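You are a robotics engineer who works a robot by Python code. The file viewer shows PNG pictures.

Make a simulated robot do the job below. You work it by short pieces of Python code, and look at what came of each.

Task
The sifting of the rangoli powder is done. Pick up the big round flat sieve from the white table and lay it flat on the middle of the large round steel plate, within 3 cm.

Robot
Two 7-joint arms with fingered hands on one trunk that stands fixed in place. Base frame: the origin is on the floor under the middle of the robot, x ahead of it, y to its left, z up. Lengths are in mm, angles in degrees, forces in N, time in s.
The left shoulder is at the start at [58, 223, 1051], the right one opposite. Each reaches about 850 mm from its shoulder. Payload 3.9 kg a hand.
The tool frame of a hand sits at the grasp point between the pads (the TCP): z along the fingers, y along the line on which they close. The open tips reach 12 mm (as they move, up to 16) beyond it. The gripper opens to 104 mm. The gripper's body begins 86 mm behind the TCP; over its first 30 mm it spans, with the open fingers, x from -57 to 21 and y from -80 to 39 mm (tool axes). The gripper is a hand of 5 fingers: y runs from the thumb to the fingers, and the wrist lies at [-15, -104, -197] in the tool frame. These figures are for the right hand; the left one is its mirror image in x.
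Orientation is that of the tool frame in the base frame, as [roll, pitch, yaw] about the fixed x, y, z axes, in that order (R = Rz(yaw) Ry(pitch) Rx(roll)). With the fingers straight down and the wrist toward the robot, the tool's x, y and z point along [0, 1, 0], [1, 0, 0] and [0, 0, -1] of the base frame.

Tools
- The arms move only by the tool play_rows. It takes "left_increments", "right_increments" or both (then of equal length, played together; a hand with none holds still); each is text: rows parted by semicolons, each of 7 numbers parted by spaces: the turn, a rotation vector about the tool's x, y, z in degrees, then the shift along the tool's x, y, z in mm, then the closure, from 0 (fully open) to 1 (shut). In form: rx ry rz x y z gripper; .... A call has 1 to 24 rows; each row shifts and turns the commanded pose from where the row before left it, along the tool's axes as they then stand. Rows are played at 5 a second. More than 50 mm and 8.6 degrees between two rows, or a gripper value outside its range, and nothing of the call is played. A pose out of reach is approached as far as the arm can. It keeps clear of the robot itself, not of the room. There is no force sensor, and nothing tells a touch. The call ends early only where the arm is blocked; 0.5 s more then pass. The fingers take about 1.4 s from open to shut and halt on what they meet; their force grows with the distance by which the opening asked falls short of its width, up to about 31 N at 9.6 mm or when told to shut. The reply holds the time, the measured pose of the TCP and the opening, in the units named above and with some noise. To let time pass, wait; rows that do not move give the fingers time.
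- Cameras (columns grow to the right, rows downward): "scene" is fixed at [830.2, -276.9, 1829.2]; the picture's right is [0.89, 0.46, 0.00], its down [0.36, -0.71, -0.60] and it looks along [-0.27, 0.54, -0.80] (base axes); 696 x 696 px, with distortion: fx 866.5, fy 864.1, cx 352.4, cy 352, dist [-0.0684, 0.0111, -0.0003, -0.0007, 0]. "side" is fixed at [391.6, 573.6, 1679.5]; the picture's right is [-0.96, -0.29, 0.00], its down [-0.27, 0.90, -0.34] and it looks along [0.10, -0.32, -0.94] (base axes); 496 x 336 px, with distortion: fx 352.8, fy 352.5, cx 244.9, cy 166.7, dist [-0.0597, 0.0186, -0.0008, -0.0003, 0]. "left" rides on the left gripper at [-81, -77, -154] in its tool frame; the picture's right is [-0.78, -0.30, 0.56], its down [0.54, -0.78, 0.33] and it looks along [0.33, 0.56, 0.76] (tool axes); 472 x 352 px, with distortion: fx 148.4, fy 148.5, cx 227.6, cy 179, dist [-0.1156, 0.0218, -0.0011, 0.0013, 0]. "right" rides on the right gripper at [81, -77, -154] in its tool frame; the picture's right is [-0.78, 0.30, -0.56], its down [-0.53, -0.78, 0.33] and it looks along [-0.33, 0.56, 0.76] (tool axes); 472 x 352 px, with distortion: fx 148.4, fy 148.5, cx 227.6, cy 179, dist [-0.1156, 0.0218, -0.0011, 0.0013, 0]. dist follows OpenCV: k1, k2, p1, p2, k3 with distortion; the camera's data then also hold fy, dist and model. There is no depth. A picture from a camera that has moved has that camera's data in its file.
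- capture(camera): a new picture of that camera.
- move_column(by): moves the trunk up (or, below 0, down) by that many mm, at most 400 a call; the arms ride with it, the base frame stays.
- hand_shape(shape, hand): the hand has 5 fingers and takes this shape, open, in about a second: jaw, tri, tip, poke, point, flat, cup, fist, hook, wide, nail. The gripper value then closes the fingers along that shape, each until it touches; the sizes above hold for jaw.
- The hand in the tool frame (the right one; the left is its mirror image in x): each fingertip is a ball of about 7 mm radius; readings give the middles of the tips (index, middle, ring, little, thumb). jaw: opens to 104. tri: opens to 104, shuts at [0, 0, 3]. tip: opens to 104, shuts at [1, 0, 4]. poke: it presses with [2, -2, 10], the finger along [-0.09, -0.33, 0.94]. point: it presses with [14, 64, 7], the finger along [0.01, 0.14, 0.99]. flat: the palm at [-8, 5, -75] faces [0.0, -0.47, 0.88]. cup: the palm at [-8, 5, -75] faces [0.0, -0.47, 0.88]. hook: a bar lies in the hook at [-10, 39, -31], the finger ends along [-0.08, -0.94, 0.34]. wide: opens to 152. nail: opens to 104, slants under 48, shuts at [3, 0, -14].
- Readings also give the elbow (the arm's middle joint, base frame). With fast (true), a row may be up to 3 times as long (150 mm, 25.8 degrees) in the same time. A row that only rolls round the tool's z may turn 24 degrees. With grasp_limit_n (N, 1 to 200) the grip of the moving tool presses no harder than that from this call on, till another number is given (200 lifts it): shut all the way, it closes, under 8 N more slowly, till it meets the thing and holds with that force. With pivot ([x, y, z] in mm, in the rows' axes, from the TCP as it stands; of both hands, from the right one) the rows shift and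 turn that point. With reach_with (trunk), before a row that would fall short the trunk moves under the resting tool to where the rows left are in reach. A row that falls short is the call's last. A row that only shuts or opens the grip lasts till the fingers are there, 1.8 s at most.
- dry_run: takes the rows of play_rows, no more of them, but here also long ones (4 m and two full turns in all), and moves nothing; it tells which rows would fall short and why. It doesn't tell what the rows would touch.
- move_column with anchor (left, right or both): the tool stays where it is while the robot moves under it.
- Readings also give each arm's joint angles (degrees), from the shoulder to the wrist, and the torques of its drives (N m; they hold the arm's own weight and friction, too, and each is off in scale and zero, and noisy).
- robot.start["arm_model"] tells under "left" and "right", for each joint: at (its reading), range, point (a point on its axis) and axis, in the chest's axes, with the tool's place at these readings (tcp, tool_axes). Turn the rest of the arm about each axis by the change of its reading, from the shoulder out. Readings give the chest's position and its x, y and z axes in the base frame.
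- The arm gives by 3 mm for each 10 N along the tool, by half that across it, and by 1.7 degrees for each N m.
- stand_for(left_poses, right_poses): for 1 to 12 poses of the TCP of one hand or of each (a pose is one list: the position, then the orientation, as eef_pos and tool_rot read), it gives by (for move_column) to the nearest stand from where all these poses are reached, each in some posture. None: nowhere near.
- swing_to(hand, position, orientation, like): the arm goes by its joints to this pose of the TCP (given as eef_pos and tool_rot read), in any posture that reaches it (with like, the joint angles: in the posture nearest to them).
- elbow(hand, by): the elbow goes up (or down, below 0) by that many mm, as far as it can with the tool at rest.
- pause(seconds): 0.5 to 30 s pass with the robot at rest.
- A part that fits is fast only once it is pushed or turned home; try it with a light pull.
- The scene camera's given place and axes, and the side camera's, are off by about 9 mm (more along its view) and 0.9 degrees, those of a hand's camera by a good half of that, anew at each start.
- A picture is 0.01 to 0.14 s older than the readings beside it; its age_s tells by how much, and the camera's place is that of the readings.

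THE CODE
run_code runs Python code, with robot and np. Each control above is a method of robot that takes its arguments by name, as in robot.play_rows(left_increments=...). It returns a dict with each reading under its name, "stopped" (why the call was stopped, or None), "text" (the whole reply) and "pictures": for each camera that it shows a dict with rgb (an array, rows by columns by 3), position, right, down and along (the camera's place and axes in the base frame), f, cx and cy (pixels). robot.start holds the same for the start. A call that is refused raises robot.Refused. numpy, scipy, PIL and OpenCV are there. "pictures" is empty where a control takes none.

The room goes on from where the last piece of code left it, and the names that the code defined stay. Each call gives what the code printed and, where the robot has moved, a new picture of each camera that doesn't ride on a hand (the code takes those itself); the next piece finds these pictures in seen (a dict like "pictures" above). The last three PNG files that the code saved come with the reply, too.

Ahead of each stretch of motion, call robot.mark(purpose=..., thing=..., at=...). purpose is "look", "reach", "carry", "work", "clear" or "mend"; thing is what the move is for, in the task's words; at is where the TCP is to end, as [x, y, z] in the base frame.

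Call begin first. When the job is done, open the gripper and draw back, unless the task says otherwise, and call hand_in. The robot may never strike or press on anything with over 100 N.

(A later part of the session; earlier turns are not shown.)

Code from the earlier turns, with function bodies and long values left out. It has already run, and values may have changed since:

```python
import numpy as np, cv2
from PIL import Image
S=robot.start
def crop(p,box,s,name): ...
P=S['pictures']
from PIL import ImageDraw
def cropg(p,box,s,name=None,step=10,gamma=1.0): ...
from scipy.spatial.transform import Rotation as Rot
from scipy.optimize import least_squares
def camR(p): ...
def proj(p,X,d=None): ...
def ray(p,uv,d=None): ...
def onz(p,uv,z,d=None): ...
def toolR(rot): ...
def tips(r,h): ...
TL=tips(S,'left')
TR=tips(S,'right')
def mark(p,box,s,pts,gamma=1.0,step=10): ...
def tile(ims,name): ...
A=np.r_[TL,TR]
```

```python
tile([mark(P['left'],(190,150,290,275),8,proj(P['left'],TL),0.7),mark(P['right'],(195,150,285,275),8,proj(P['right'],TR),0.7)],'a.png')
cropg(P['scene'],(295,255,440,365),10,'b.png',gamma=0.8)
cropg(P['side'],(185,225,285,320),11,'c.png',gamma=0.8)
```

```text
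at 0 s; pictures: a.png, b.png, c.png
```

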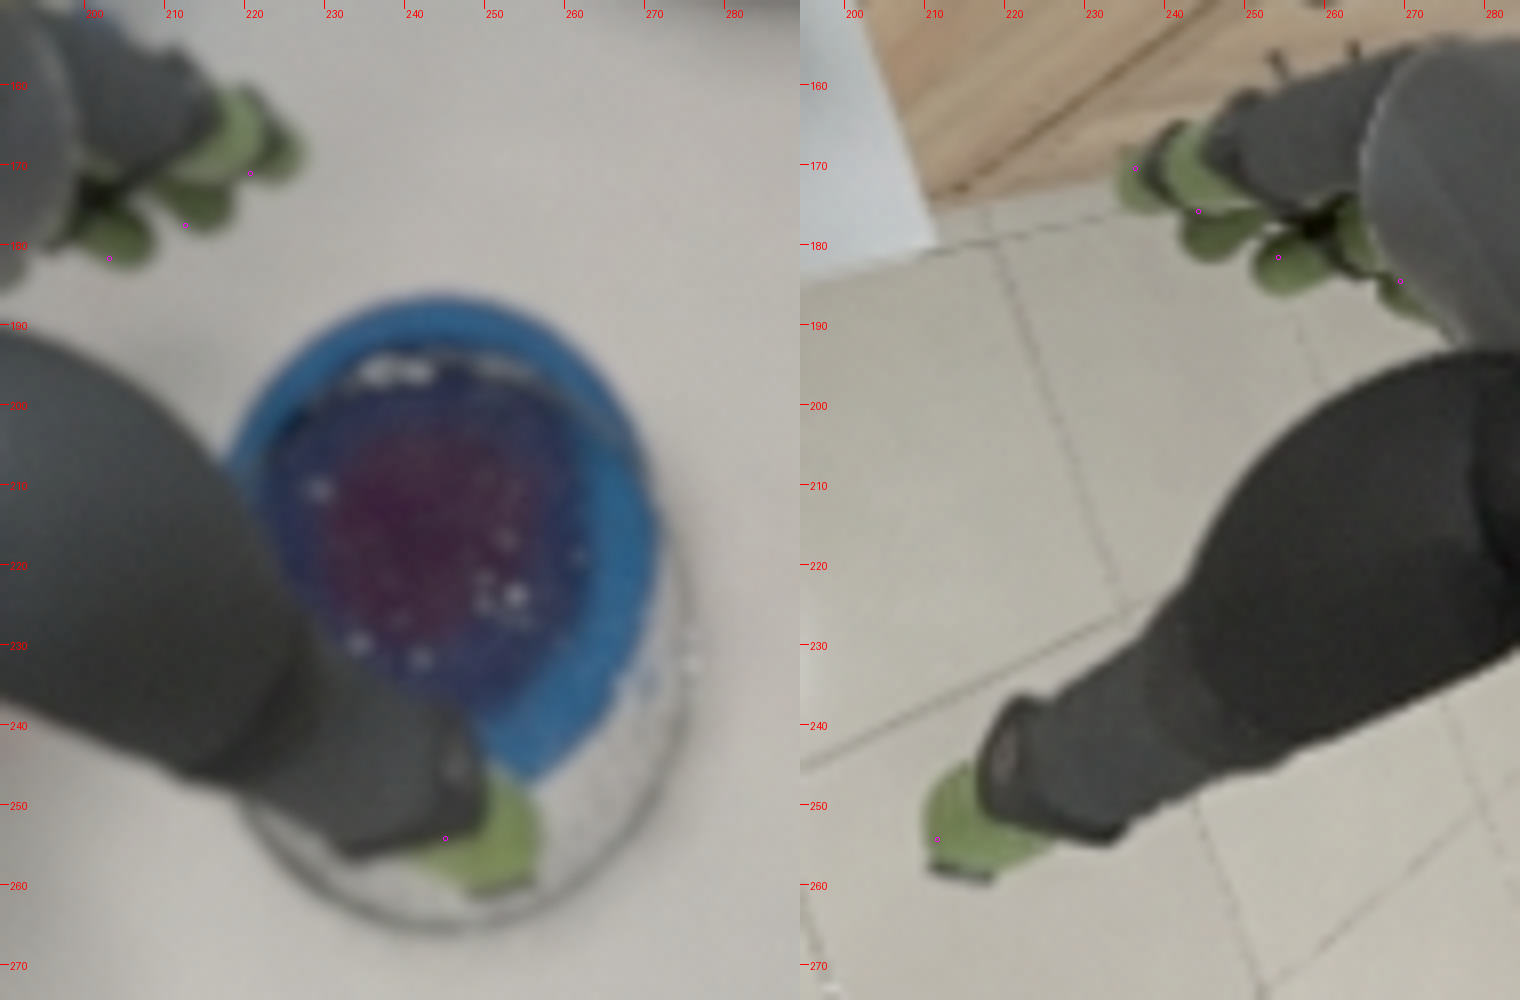

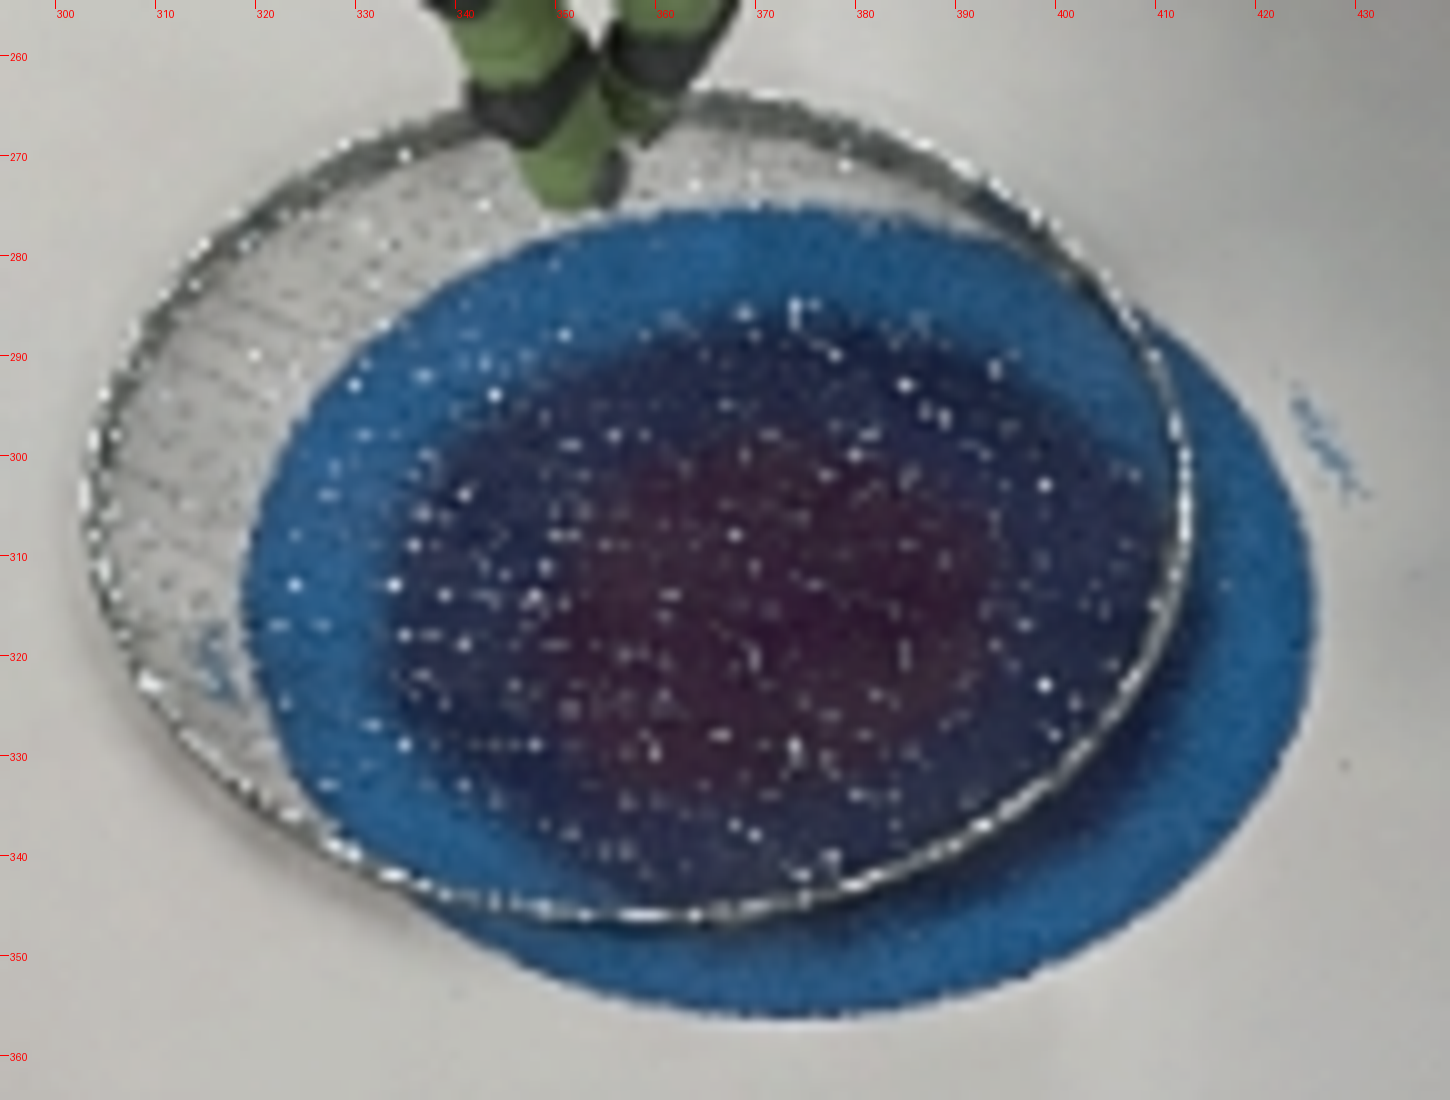

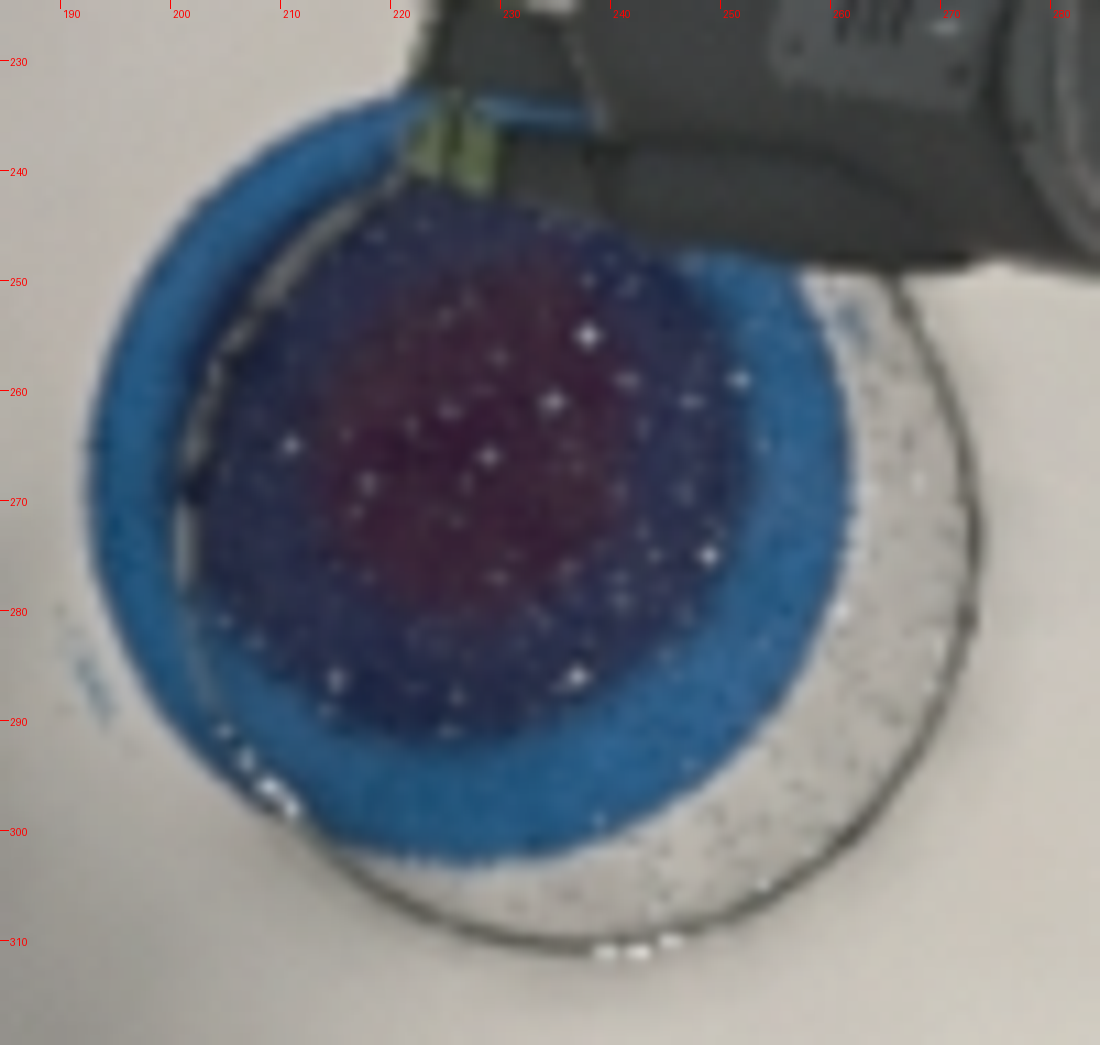

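```python
def cv(box,s,pts,xo=0): 
    a=np.array(pts,float).reshape(-1,2); a[:,0]-=xo
    return a/s-0.5+np.array(box[:2])
bsA=((350,390),4); bdA=((0,60),5); blA=((190,30),5); brA=((20,30),6)
bsB=((295,255),10); bdB=((185,225),11); blB=((190,150),8)
# landmarks: name -> (dz over table or None, {cam:uv})
LM={
'p1':(0.3,{'scene':cv(*bsA,(652,72)),'side':cv(*bdA,(701,746)),'left':cv(*blA,(203,540)),'right':cv(*brA,(229,226))}),
'p2':(0.3,{'scene':cv(*bsA,(833,293)),'side':cv(*bdA,(587,595)),'left':cv(*blA,(228,408)),'right':cv(*brA,(556,254))}),
'p3':(0.3,{'scene':cv(*bsA,(682,379)),'side':cv(*bdA,(690,516)),'left':cv(*blA,(309,391)),'right':cv(*brA,(610,367))}),
'p4':(0.3,{'scene':cv(*bsA,(500,154)),'side':cv(*bdA,(804,666)),'left':cv(*blA,(291,522)),'right':cv(*brA,(299,375))}),
'tc':(0,{'scene':cv(*bsA,(66,1169)),'side':cv(*bdA,(1021,49)),'left':cv(*blA,(865,62)),'right':cv(*brA,(1154,904))}),
'pe1':(4,{'scene':cv(*bsA,(790,447)),'side':cv(*bdA,(625,481)),'left':cv(*blA,(297,349)),'right':cv(*brA,(692,337))}),
'pe2':(4,{'scene':cv(*bsA,(775,832)),'side':cv(*bdA,(653,256)),'left':cv(*blA,(421,205)),'right':cv(*brA,(963,467))}),
'sp1':(0,{'scene':cv(*bsB,(1322,445)),'side':cv(*bdB,(93,688))}),
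'sp2':(0,{'scene':cv(*bsB,(212,662)),'side':cv(*bdB,(853,325)),'left':cv(*blB,(645,680))}),
}
KN=[('scene',TL[4],cv((265,215),8,(119,203))),('scene',TL[0],cv((265,215),8,(697,448))),('scene',TR[3],cv((255,545),8,(1195,478),960)),
    ('side',TR[4],cv((210,10),10,(606,390))),('side',TR[0],cv((210,10),10,(135,298))),
    ('left',TL[4],cv(*blB,(485,832))),('left',TL[0],cv(*blB,(275,156))),('left',TL[1],cv(*blB,(204,204))),('left',TL[2],cv(*blB,(124,240))),
    ('right',TR[4],cv((195,150),8,(975,822),800)),('right',TR[0],cv((195,150),8,(1146,184),800)),('right',TR[1],cv((195,150),8,(1210,233),800)),('right',TR[2],cv((195,150),8,(1283,266),800))]
CIR={
'disc':{'scene':cv(*bsB,[(243,600),(262,500),(320,395),(440,292),(560,238),(760,205),(900,218),(1200,358),(1280,465),(1317,610),(1290,740),(1200,862),(1060,960),(900,1010),(780,1020),(620,1000),(480,943),(275,750)]),
        'side':cv(*bdB,[(87,480),(105,360),(170,228),(280,130),(380,95),(810,305),(853,480),(835,600),(770,720),(650,815),(480,868),(110,620),(170,725)]),
        'left':cv(*blB,[(440,292),(340,320),(265,390),(540,320),(620,410),(660,530),(640,640),(590,725),(540,775)])},
'sieve':{'scene':cv(*bsB,[(86,500),(103,395),(200,247),(345,143),(720,92),(800,105),(910,140),(1037,215),(1130,315),(1185,470),(1183,540),(1130,682),(985,824),(855,884),(650,915),(395,875),(340,847),(150,683),(102,572)]),
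        'side':cv(*bdB,[(900,290),(950,390),(977,530),(960,650),(900,780),(820,862),(720,922),(620,950),(500,940),(380,890),(290,805),(225,730),(195,640),(178,540),(190,420),(225,340),(290,250),(370,190)]),
        'left':cv(*blB,[(250,820),(320,895),(440,930),(550,900),(640,810),(690,665),(680,550),(600,410),(520,365),(440,352),(340,385)])},
'plate':{'scene':cv((290,400),5,[(560,91),(680,112),(800,162),(920,265),(990,400),(1010,500),(998,590),(930,720),(800,835),(680,885),(560,898),(430,880),(320,832),(250,787),(160,680),(112,570),(100,480),(130,340),(210,222),(330,140),(440,104)]),
        'side':cv(*bdA,[(1000,218),(900,240),(820,300),(765,390),(757,450),(790,540),(870,610),(980,636),(1090,610),(1180,520),(1213,420),(1190,320),(1100,240)]),
        'right':cv(*brA,[(480,403),(320,430),(200,490),(125,580),(105,670),(135,790),(230,890),(400,980),(550,1002),(660,987),(820,905),(895,800),(912,720),(880,610),(770,487),(620,418)]),
        'left':cv(*blA,[(590,207),(470,257),(390,325),(345,400),(338,470),(400,555),(500,583),(620,563),(730,497),(800,410),(817,340),(790,265),(700,215)])},
}
cams=['scene','side','left','right']
names=list(LM)
def unpack(x):
    D={c:x[6*i:6*i+6] for i,c in enumerate(cams)}
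    zt=x[24]; L=x[25:25+2*len(names)].reshape(-1,2); C=x[25+2*len(names):].reshape(-1,4)
    return D,zt,L,dict(zip(CIR,C))
def circ_res(p,uv,C,z,d):
    Q=onz(p,uv,z,d); v=Q[:,:2]-C[:2]; n=np.linalg.norm(v,axis=1); 
    th=np.arctan2(v[:,1],v[:,0])
    def pt(t): return np.c_[C[0]+C[2]*np.cos(t),C[1]+C[2]*np.sin(t),np.full(len(t),z)]
    a=proj(p,pt(th),d); b=proj(p,pt(th+0.01),d); t=b-a; t/=np.linalg.norm(t,axis=1)[:,None]
    e=uv-a
    return e[:,0]*t[:,1]-e[:,1]*t[:,0]
def res(x,verbose=False):
    D,zt,L,C=unpack(x); r=[]
    for c in cams:
        k=1 if c in('scene','side') else 0.55
        r+=list(D[c][:3]/(6*k))+list(D[c][3:]/(0.55*k))
    for n,l in zip(names,L):
        dz,o=LM[n]
        for c,uv in o.items():
            e=(proj(P[c],[l[0],l[1],zt+dz],D[c])-uv).ravel()
            if verbose: print(n,c,e.round(2))
            r+=list(e/0.5)
    for c,X,uv in KN:
        e=(proj(P[c],X,D[c])-uv).ravel(); r+=list(e/1.0)
        if verbose: print('kn',c,e.round(2))
    for n in CIR:
        for c,uv in CIR[n].items():
            e=circ_res(P[c],uv,C[n],zt+C[n][3],D[c]); r+=list(e/0.7)
            if verbose: print(n,c,e.round(1))
    r.append(C['disc'][3]/0.3)
    return np.array(r)
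zt0=780
x0=np.r_[np.zeros(24),zt0,np.array([onz(P['scene'],LM[n][1]['scene'],zt0)[0,:2] for n in names]).ravel()]
for n in CIR:
    Q=onz(P['scene'],CIR[n]['scene'],zt0)[:,:2]; m=Q.mean(0); x0=np.r_[x0,m,np.linalg.norm(Q-m,axis=1).mean(),0]
sol=least_squares(res,x0,loss='soft_l1')
res(sol.x,True)
D,zt,L,C=unpack(sol.x)
cov=np.linalg.inv(sol.jac.T@sol.jac); sd=np.sqrt(np.diag(cov))
np.set_printoptions(precision=2,suppress=True)
print(D,zt,sd[24]); print(dict(zip(names,L))); print(C, sd[-12:].reshape(3,4))
```

```text
p1 scene [-0.14  0.24]
p1 side [-0.43  0.33]
p1 left [0.11 0.1 ]
p1 right [-0.04  0.06]
p2 scene [0.12 0.08]
p2 side [ 0.05 -0.01]
p2 left [0.1  1.71]
p2 right [0.02 0.11]
p3 scene [0.02 0.26]
p3 side [-0.05  0.58]
p3 left [ 0.23 -0.22]
p3 right [-0.28 -0.02]
p4 scene [ 0.05 -0.3 ]
p4 side [0.26 0.05]
p4 left [ 0.1  -0.24]
p4 right [ 0.2  -0.07]
tc scene [-0.08  0.19]
tc side [ 0.19 -0.02]
tc left [-0.13  0.36]
tc right [-0.1  -0.16]
pe1 scene [-0.11 -0.  ]
pe1 side [-0.06 -0.46]
pe1 left [-0.14 -0.05]
pe1 right [-0.16 -0.31]
pe2 scene [ 0.05 -0.56]
pe2 side [-0.09 -0.23]
pe2 left [ 0.37 -0.37]
pe2 right [ 0.45 -0.01]
sp1 scene [ 0.01 -0.49]
sp1 side [-0.05 -0.58]
sp2 scene [0.22 0.57]
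sp2 side [-0.09  0.23]
sp2 left [0.18 0.72]
kn scene [-0.09  0.29]
kn scene [-0.02  0.39]
kn scene [-0.53 -0.38]
kn side [-0.42 -0.27]
kn side [ 0.46 -0.34]
kn left [-0.63 -0.38]
kn left [-0.5   0.09]
kn left [0.06 0.77]
kn left [0.44 0.56]
kn right [-0.88 -0.44]
kn right [0.69 0.18]
kn right [ 0.11 -0.93]
kn right [0.59 0.48]
disc scene [-0.3 -0.1 -0.1  0.2  0.4  0.5  0.6 -0.3 -0.3 -0.3 -0.1  0.4  0.1 -0.
 -0.1 -0.2  0.1 -0.6]
disc side [ 0.1  0.  -0.4 -0.5 -0.   0.3 -0.3 -0.6 -0.5  0.2 -0.1 -0.1  0. ]
disc left [ 0.2  0.2  0.5  0.4  1.  -0.   0.4  0.6  0.2]
sieve scene [-0.2 -0.2  0.1 -0.3  0.3  0.2  0.  -0.1 -0.2 -0.   0.1  0.2  0.  -0.
  0.2 -0.2  0.2  0.4  0.5]
sieve side [ 0.1  0.4  0.2  0.2 -0.1  0.  -0.2 -0.5 -0.1  0.2  0.9 -0.1  0.2 -0.2
 -0.6 -0.4 -0.3  0.3]
sieve left [ 0.4 -0.3 -0.3 -0.3  0.  -0.2 -0.2 -0.6 -0.1 -0.1  0.6]
plate scene [-0.1  0.2 -0.1 -0.3  0.2 -0.6 -0.2  1.2  0.8  0.  -0.  -0.2  0.2 -0.3
  0.3  0.  -0.2 -0.  -0.   0.4  0.6]
plate side [-0.4 -0.   0.7 -0.3 -0.8 -0.1  0.1 -0.2 -0.6  0.4 -0.3 -1.  -0.6]
plate right [-0.1  0.  -0.2  0.2  0.4 -0.5  0.4  0.2 -0.   0.1  0.3  0.1 -0.4  0.2
 -0.  -0.3]
plate left [-1.3 -0.4  0.   0.2  0.4  0.3 -0.6 -0.9 -0.2 -0.1  0.   0.3  0.4]
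{'scene': array([ -1.58, -10.83,   1.76,  -0.35,  -0.47,  -0.46]), 'side': array([  2.42,  -1.62, -19.05,  -0.06,   0.47,   0.01]), 'left': array([ 1.19,  5.32, -0.79,  0.19, -0.02, -0.25]), 'right': array([-5.22,  6.83,  7.37, -0.13,  0.24,  0.15])} 759.907260546286 1.753699628133717
{'p1': array([725.6 , 457.63]), 'p2': array([816.74, 397.44]), 'p3': array([780.08, 340.43]), 'p4': array([688.06, 399.82]), 'tc': array([705.98,   0.2 ]), 'pe1': array([822.6 , 329.99]), 'pe2': array([863.66, 196.71]), 'sp1': array([525.7 , 598.21]), 'sp2': array([386.37, 474.67])}
{'disc': array([460.67, 528.96,  85.92,  -0.05]), 'sieve': array([432.42, 534.16,  88.68,   7.15]), 'plate': array([639.06, 243.81, 123.17,  18.93])} [[1.   1.36 0.38 0.3 ]
 [0.99 1.41 0.38 1.12]
 [0.9  0.83 0.42 0.85]]
at 0 s; pictures: none, as the robot has not moved
```

```python
def avgcap(c,n):
    acc=[]
    for i in range(n):
        r=robot.capture(camera=c); p=r['pictures'][c]; acc.append(p['rgb'].astype(float))
    q=dict(p); q['rgbf']=np.mean(acc,0); q['rgb']=q['rgbf'].round().astype(np.uint8); return q,r
Ps,_=avgcap('scene',6); Pd,_=avgcap('side',6)
import matplotlib; matplotlib.use('Agg'); import matplotlib.pyplot as plt
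Cs=C['sieve']
def prof(p,d,ax_list,angs,half=14):
    H,W=p['rgb'].shape[:2]
    uu,vv=np.meshgrid(np.arange(W),np.arange(H)); c0=proj(p,[Cs[0],Cs[1],zt],d)[0]
    m=(abs(uu-c0[0])<80)&(abs(vv-c0[1])<80)
    uv=np.c_[uu[m],vv[m]]; Q=onz(p,uv,zt+Cs[3],d)[:,:2]-Cs[:2]
    r=np.linalg.norm(Q,axis=1); th=np.degrees(np.arctan2(Q[:,1],Q[:,0])); col=p['rgbf'][m]
    cam=np.array(p['position'])+d[:3]
    for ax,a in zip(ax_list,angs):
        s=(abs((th-a+180)%360-180)<half)&(r>72)&(r<102)
        e=np.array([np.cos(np.radians(a)),np.sin(np.radians(a))]); pt=Cs[:2]+Cs[2]*e
        slope=((pt-cam[:2])@e)/(cam[2]-zt)
        ax.plot(r[s],col[s,0],'r.',ms=3); ax.plot(r[s],col[s,2],'b.',ms=3); ax.set_title(f'ang {a} slope {slope:.2f}'); ax.grid()
fig,ax=plt.subplots(3,4,figsize=(18,12))
prof(Ps,D['scene'],ax[:2].ravel(),[100,150,180,210,240,300,340,20])
prof(Pd,D['side'],ax[2],[-10,90,140,180])
plt.tight_layout(); plt.savefig('a.png',dpi=85)
cropg(Ps,(295,255,440,365),10,'b.png',gamma=0.8)
```

```text
Traceback (most recent call last):
  File "code7", line 8, in <module>
    import matplotlib; matplotlib.use('Agg'); import matplotlib.pyplot as plt
    ^^^^^^^^^^^^^^^^^
ModuleNotFoundError: No module named 'matplotlib'
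at 0 s; pictures: none, as the robot has not moved
```

```python
Cs=C['sieve']
def prof(p,d,angs,half=14):
    H,W=p['rgb'].shape[:2]; out=[]
    uu,vv=np.meshgrid(np.arange(W),np.arange(H)); c0=proj(p,[Cs[0],Cs[1],zt],d)[0]
    m=(abs(uu-c0[0])<80)&(abs(vv-c0[1])<80)
    uv=np.c_[uu[m],vv[m]]; Q=onz(p,uv,zt+Cs[3],d)[:,:2]-Cs[:2]
    r=np.linalg.norm(Q,axis=1); th=np.degrees(np.arctan2(Q[:,1],Q[:,0])); col=p['rgbf'][m]
    cam=np.array(p['position'])+d[:3]
    for a in angs:
        s=(abs((th-a+180)%360-180)<half)&(r>72)&(r<102)
        e=np.array([np.cos(np.radians(a)),np.sin(np.radians(a))]); pt=Cs[:2]+Cs[2]*e
        slope=((pt-cam[:2])@e)/(cam[2]-zt)
        im=Image.new('RGB',(370,290),'white'); dr=ImageDraw.Draw(im)
        for g in range(72,103,2):
            dr.line([((g-72)*12,15),((g-72)*12,275)],fill=(220,220,220)); dr.text(((g-72)*12-4,277),str(g),fill=0)
        for rr,c in zip(r[s],col[s]):
            for k,cc in((0,'red'),(2,'blue')):
                X=(rr-72)*12; Y=272-c[k]; dr.ellipse([X-1,Y-1,X+1,Y+1],fill=cc)
        dr.text((5,2),f'ang {a} slope {slope:.2f}',fill=0); out.append(im)
    return out
ims=prof(Ps,D['scene'],[100,150,180,210,240,300,340,20])+prof(Pd,D['side'],[-10,90,140,180])
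o=Image.new('RGB',(370*4,290*3))
for i,im in enumerate(ims): o.paste(im,(370*(i%4),290*(i//4)))
o.save('a.png')
cropg(Ps,(295,255,440,365),10,'b.png',gamma=0.8)
```

```text
at 0 s; pictures: a.png, b.png
```

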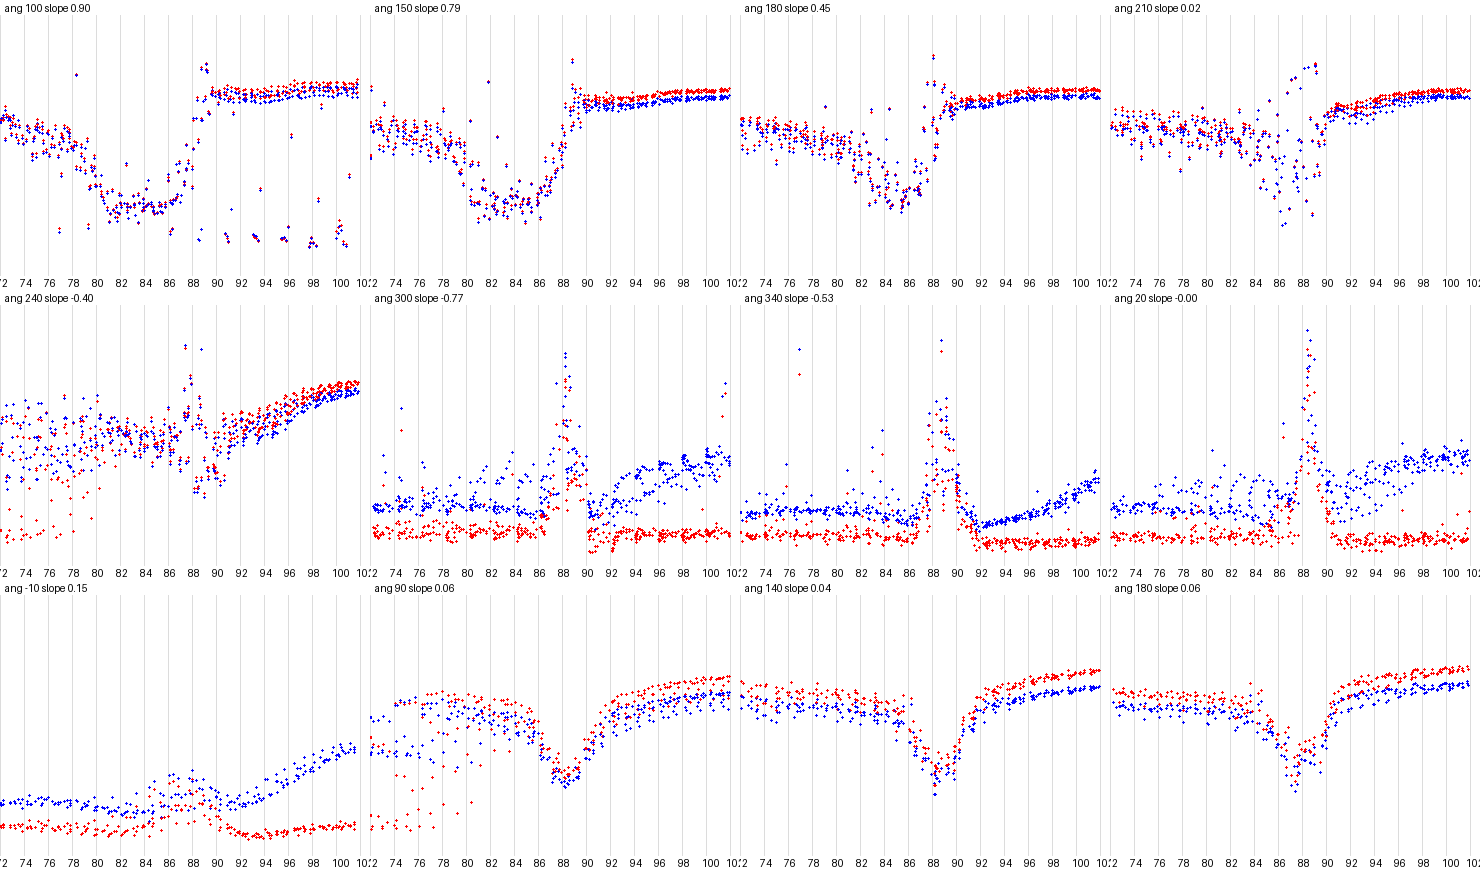

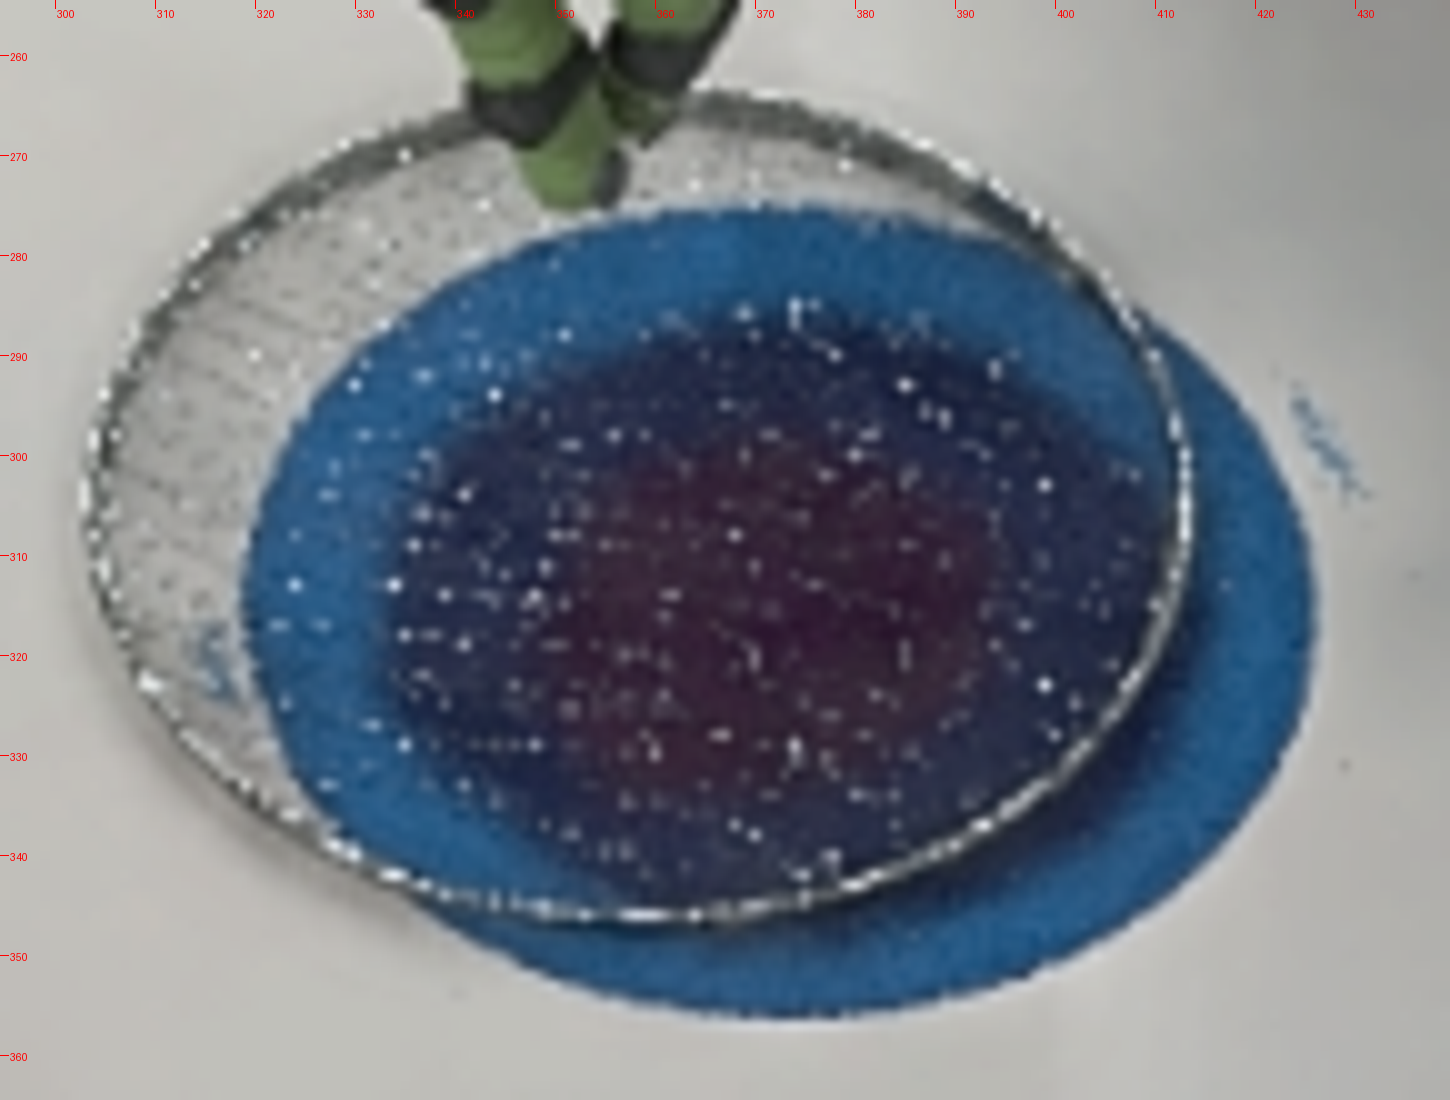

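```python
def rows_from(p0,R0,poses):
    out=[]; p=np.array(p0,float); R=R0.copy()
    for (q,Q,g) in poses:
        rv=np.degrees(Rot.from_matrix(R.T@Q).as_rotvec()); sh=R.T@(np.array(q)-p)
        out.append(' '.join(f'{v:.3f}' for v in [*rv,*sh,g])); p=np.array(q,float); R=Q
    return '; '.join(out)
def Rg(az,tilt):
    # az: direction (deg) of thumb->fingers line in the base plane; tilt>0: thumb lower than the fingers
    R=np.array([[0,1,0],[1,0,0],[0,0,-1]],float).T
    return Rot.from_euler('z',az,degrees=True).as_matrix()@Rot.from_euler('y',-tilt,degrees=True).as_matrix()@R
cmd_p=np.array(S['left_eef_pos']); cmd_R=toolR(S['left_tool_rot'])
G=Rg(0,6); print(G)
Cp=C['plate']
gp=np.array([Cs[0]-88,Cs[1],zt+11]); pp=np.array([Cp[0]-88,Cp[1],zt+13])
r=robot.dry_run(left_increments=rows_from(cmd_p,cmd_R,[(gp+[0,0,40],G,.75),(gp,G,.75),(gp+[0,0,80],G,1),(pp+[0,0,80],G,1),(pp,G,1),(pp+[-20,40,130],G,1)]))
print(r['text'])
```

```text
[[ 0.    0.99  0.1 ]
 [ 1.    0.    0.  ]
 [ 0.    0.1  -0.99]]
every row is in reach
left fingertips at the last pose, as now bent (base frame): [[588.0, 276.0, 909.0], [589.0, 293.0, 908.0], [589.0, 310.0, 912.0], [584.0, 325.0, 931.0], [471.0, 282.0, 898.0]]
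at 0 s; pictures: scene, side
```

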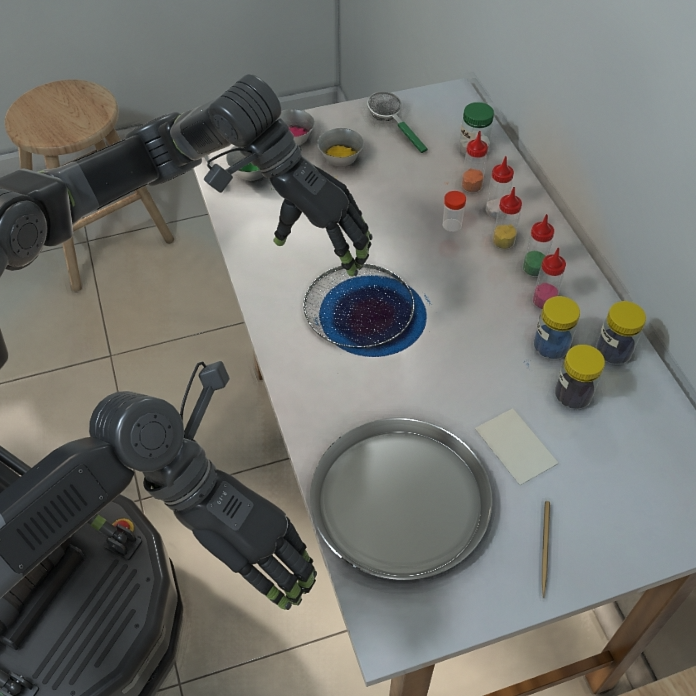

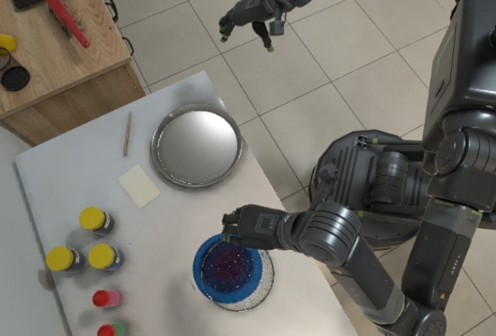

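```python
from scipy.spatial.transform import Slerp
cmd_g=0.0
def ease(t): return t*t*(3-2*t)
def seg(p0,R0,g0,p1,R1,g1,n,e=ease):
    sl=Slerp([0,1],Rot.from_matrix([R0,R1]))
    return [(np.array(p0)+(np.array(p1)-p0)*e(t),sl(e(t)).as_matrix(),g0+(g1-g0)*t) for t in np.arange(1,n+1)/n]
def play(poses,**k):
    global cmd_p,cmd_R,cmd_g
    r=robot.play_rows(left_increments=rows_from(cmd_p,cmd_R,poses),**k)
    cmd_p,cmd_R,cmd_g=np.array(poses[-1][0],float),poses[-1][1],poses[-1][2]
    show(r); return r
def show(r):
    print('stopped',r['stopped'],'t',r['clock']); print('cmd',cmd_p,'meas',r['left_eef_pos'],r['left_tool_rot'],'w',r['left_width'])
    print('tips tool',r['left_fingertips']); print('tips base',tips(r,'left').round(1).tolist()); print('q',r['left_joint angles'],'tau',r['left_joint torques'],'elbow',r['left_elbow'],'chest',r['chest position'])
pre=gp+[0,0,35]
robot.mark(purpose='reach',thing='big round flat sieve',at=[float(v) for v in gp])
r=robot.hand_shape(shape='tri',hand='left'); show(r)
r=play(seg(cmd_p,cmd_R,0,pre,G,0.76,9))
print(r['pictures'].keys())
Pl,rl=avgcap('left',4); Ps1,_=avgcap('scene',3)
T=tips(rl,'left')
def circ(c,r,z,n=120):
    t=np.linspace(0,2*np.pi,n,endpoint=False); return np.c_[c[0]+r*np.cos(t),c[1]+r*np.sin(t),np.full(n,z)]
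mark(Pl,(100,60,380,300),5,np.r_[proj(Pl,T,D['left']*[0,0,0,1,1,1])],0.8).save('a.png')
mark(Ps1,(220,200,440,370),6,proj(Ps1,T,D['scene']),0.8).save('b.png')
```

```text
stopped None t 0.9
cmd [408.5 446.5 954.3] meas [409.1, 445.3, 955.2] [-179.9, 0.1, 90.1] w 102.3
tips tool [[-7.8, 57.5, 2.9], [8.7, 58.7, 3.6], [24.7, -8.1, -51.2], [35.9, -9.0, -56.4], [0.2, -59.2, 2.4]]
tips base [[466.6, 437.6, 952.2], [467.8, 454.1, 951.5], [401.0, 470.1, 1006.4], [400.1, 481.3, 1011.6], [349.9, 445.4, 952.9]]
q [16.0, 71.3, 30.0, 118.9, 75.0, -96.1, 18.7] tau [6.59, 11.94, 6.5, -0.36, -0.28, 0.83, 0.15] elbow [84.8, 536.7, 960.7] chest [19.1, 3.2, 1056.5]
stopped None t 4.0
cmd [344.42 534.16 805.91] meas [343.5, 531.4, 807.5] [174.2, 0.1, 89.9] w 24.0
tips tool [[-7.5, 18.6, 3.7], [8.8, 19.8, 4.4], [25.4, -7.7, -56.1], [36.0, -8.4, -62.4], [1.1, -20.6, 2.6]]
tips base [[362.4, 523.9, 805.7], [363.7, 540.2, 805.1], [330.2, 556.9, 862.5], [328.9, 567.5, 868.7], [323.3, 532.5, 802.8]]
q [-6.7, 38.8, 55.4, 117.0, 62.8, -88.9, -16.8] tau [2.6, 11.2, 4.69, 3.4, 0.26, 0.77, 0.2] elbow [0.6, 440.9, 813.9] chest [18.5, 3.1, 1056.6]
dict_keys([])
Traceback (most recent call last):
  File "code10", line 22, in <module>
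    T=tips(rl,'left')
  File "code4", line 27, in tips
    def tips(r,h): return np.array(r[h+'_eef_pos'])+np.array(r[h+'_fingertips'])@toolR(r[h+'_tool_rot']).T
                                   ~^^^^^^^^^^^^^^
KeyError: 'left_eef_pos'
at 4 s; pictures: scene, side
```

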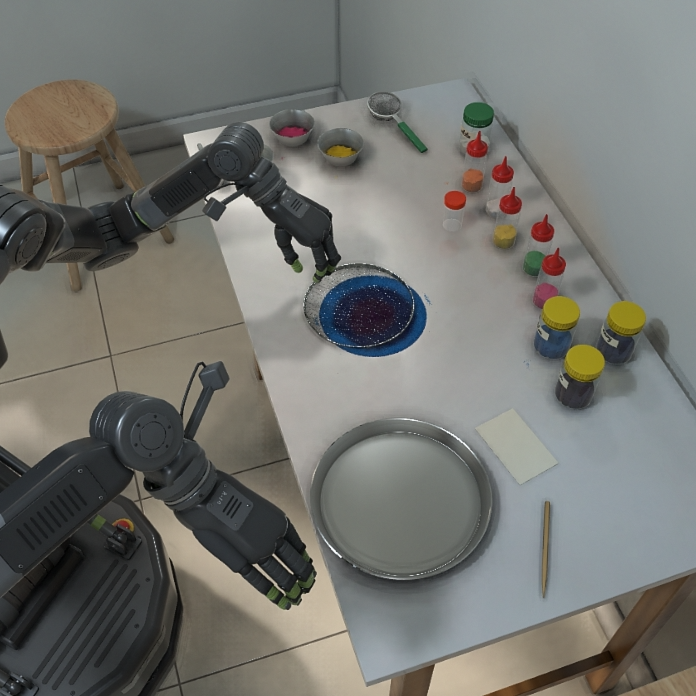

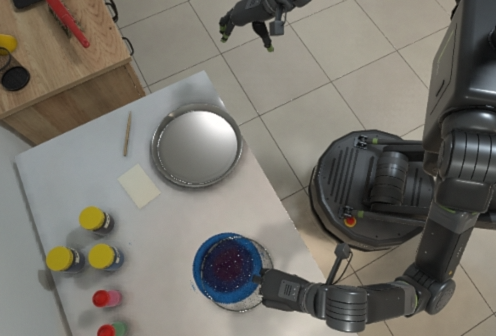

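```python
r1=r; T=tips(r1,'left')
print(rl['text'], Pl['position'])
def circ(c,r,z,n=120):
    t=np.linspace(0,2*np.pi,n,endpoint=False); return np.c_[c[0]+r*np.cos(t),c[1]+r*np.sin(t),np.full(n,z)]
def dleft(p):
    # carry the hand camera's mount offset (found in the start pose) to this pose
    off=camR(P['left'])@D['left'][:3]
    return np.r_[camR(p).T@off,D['left'][3:]]
dl=dleft(Pl)
mark(Pl,(120,80,360,300),6,np.r_[proj(Pl,T,dl),proj(Pl,circ(Cs,Cs[2],zt+Cs[3],40),dl)],0.8).save('a.png')
mark(Ps1,(260,210,430,360),8,proj(Ps1,T,D['scene']),0.8).save('b.png')
crop(Pl,(0,0,472,352),3,'c.png')
```

```text
taken [250.9 450.2 953.5]
at 4 s; pictures: a.png, b.png, c.png
```

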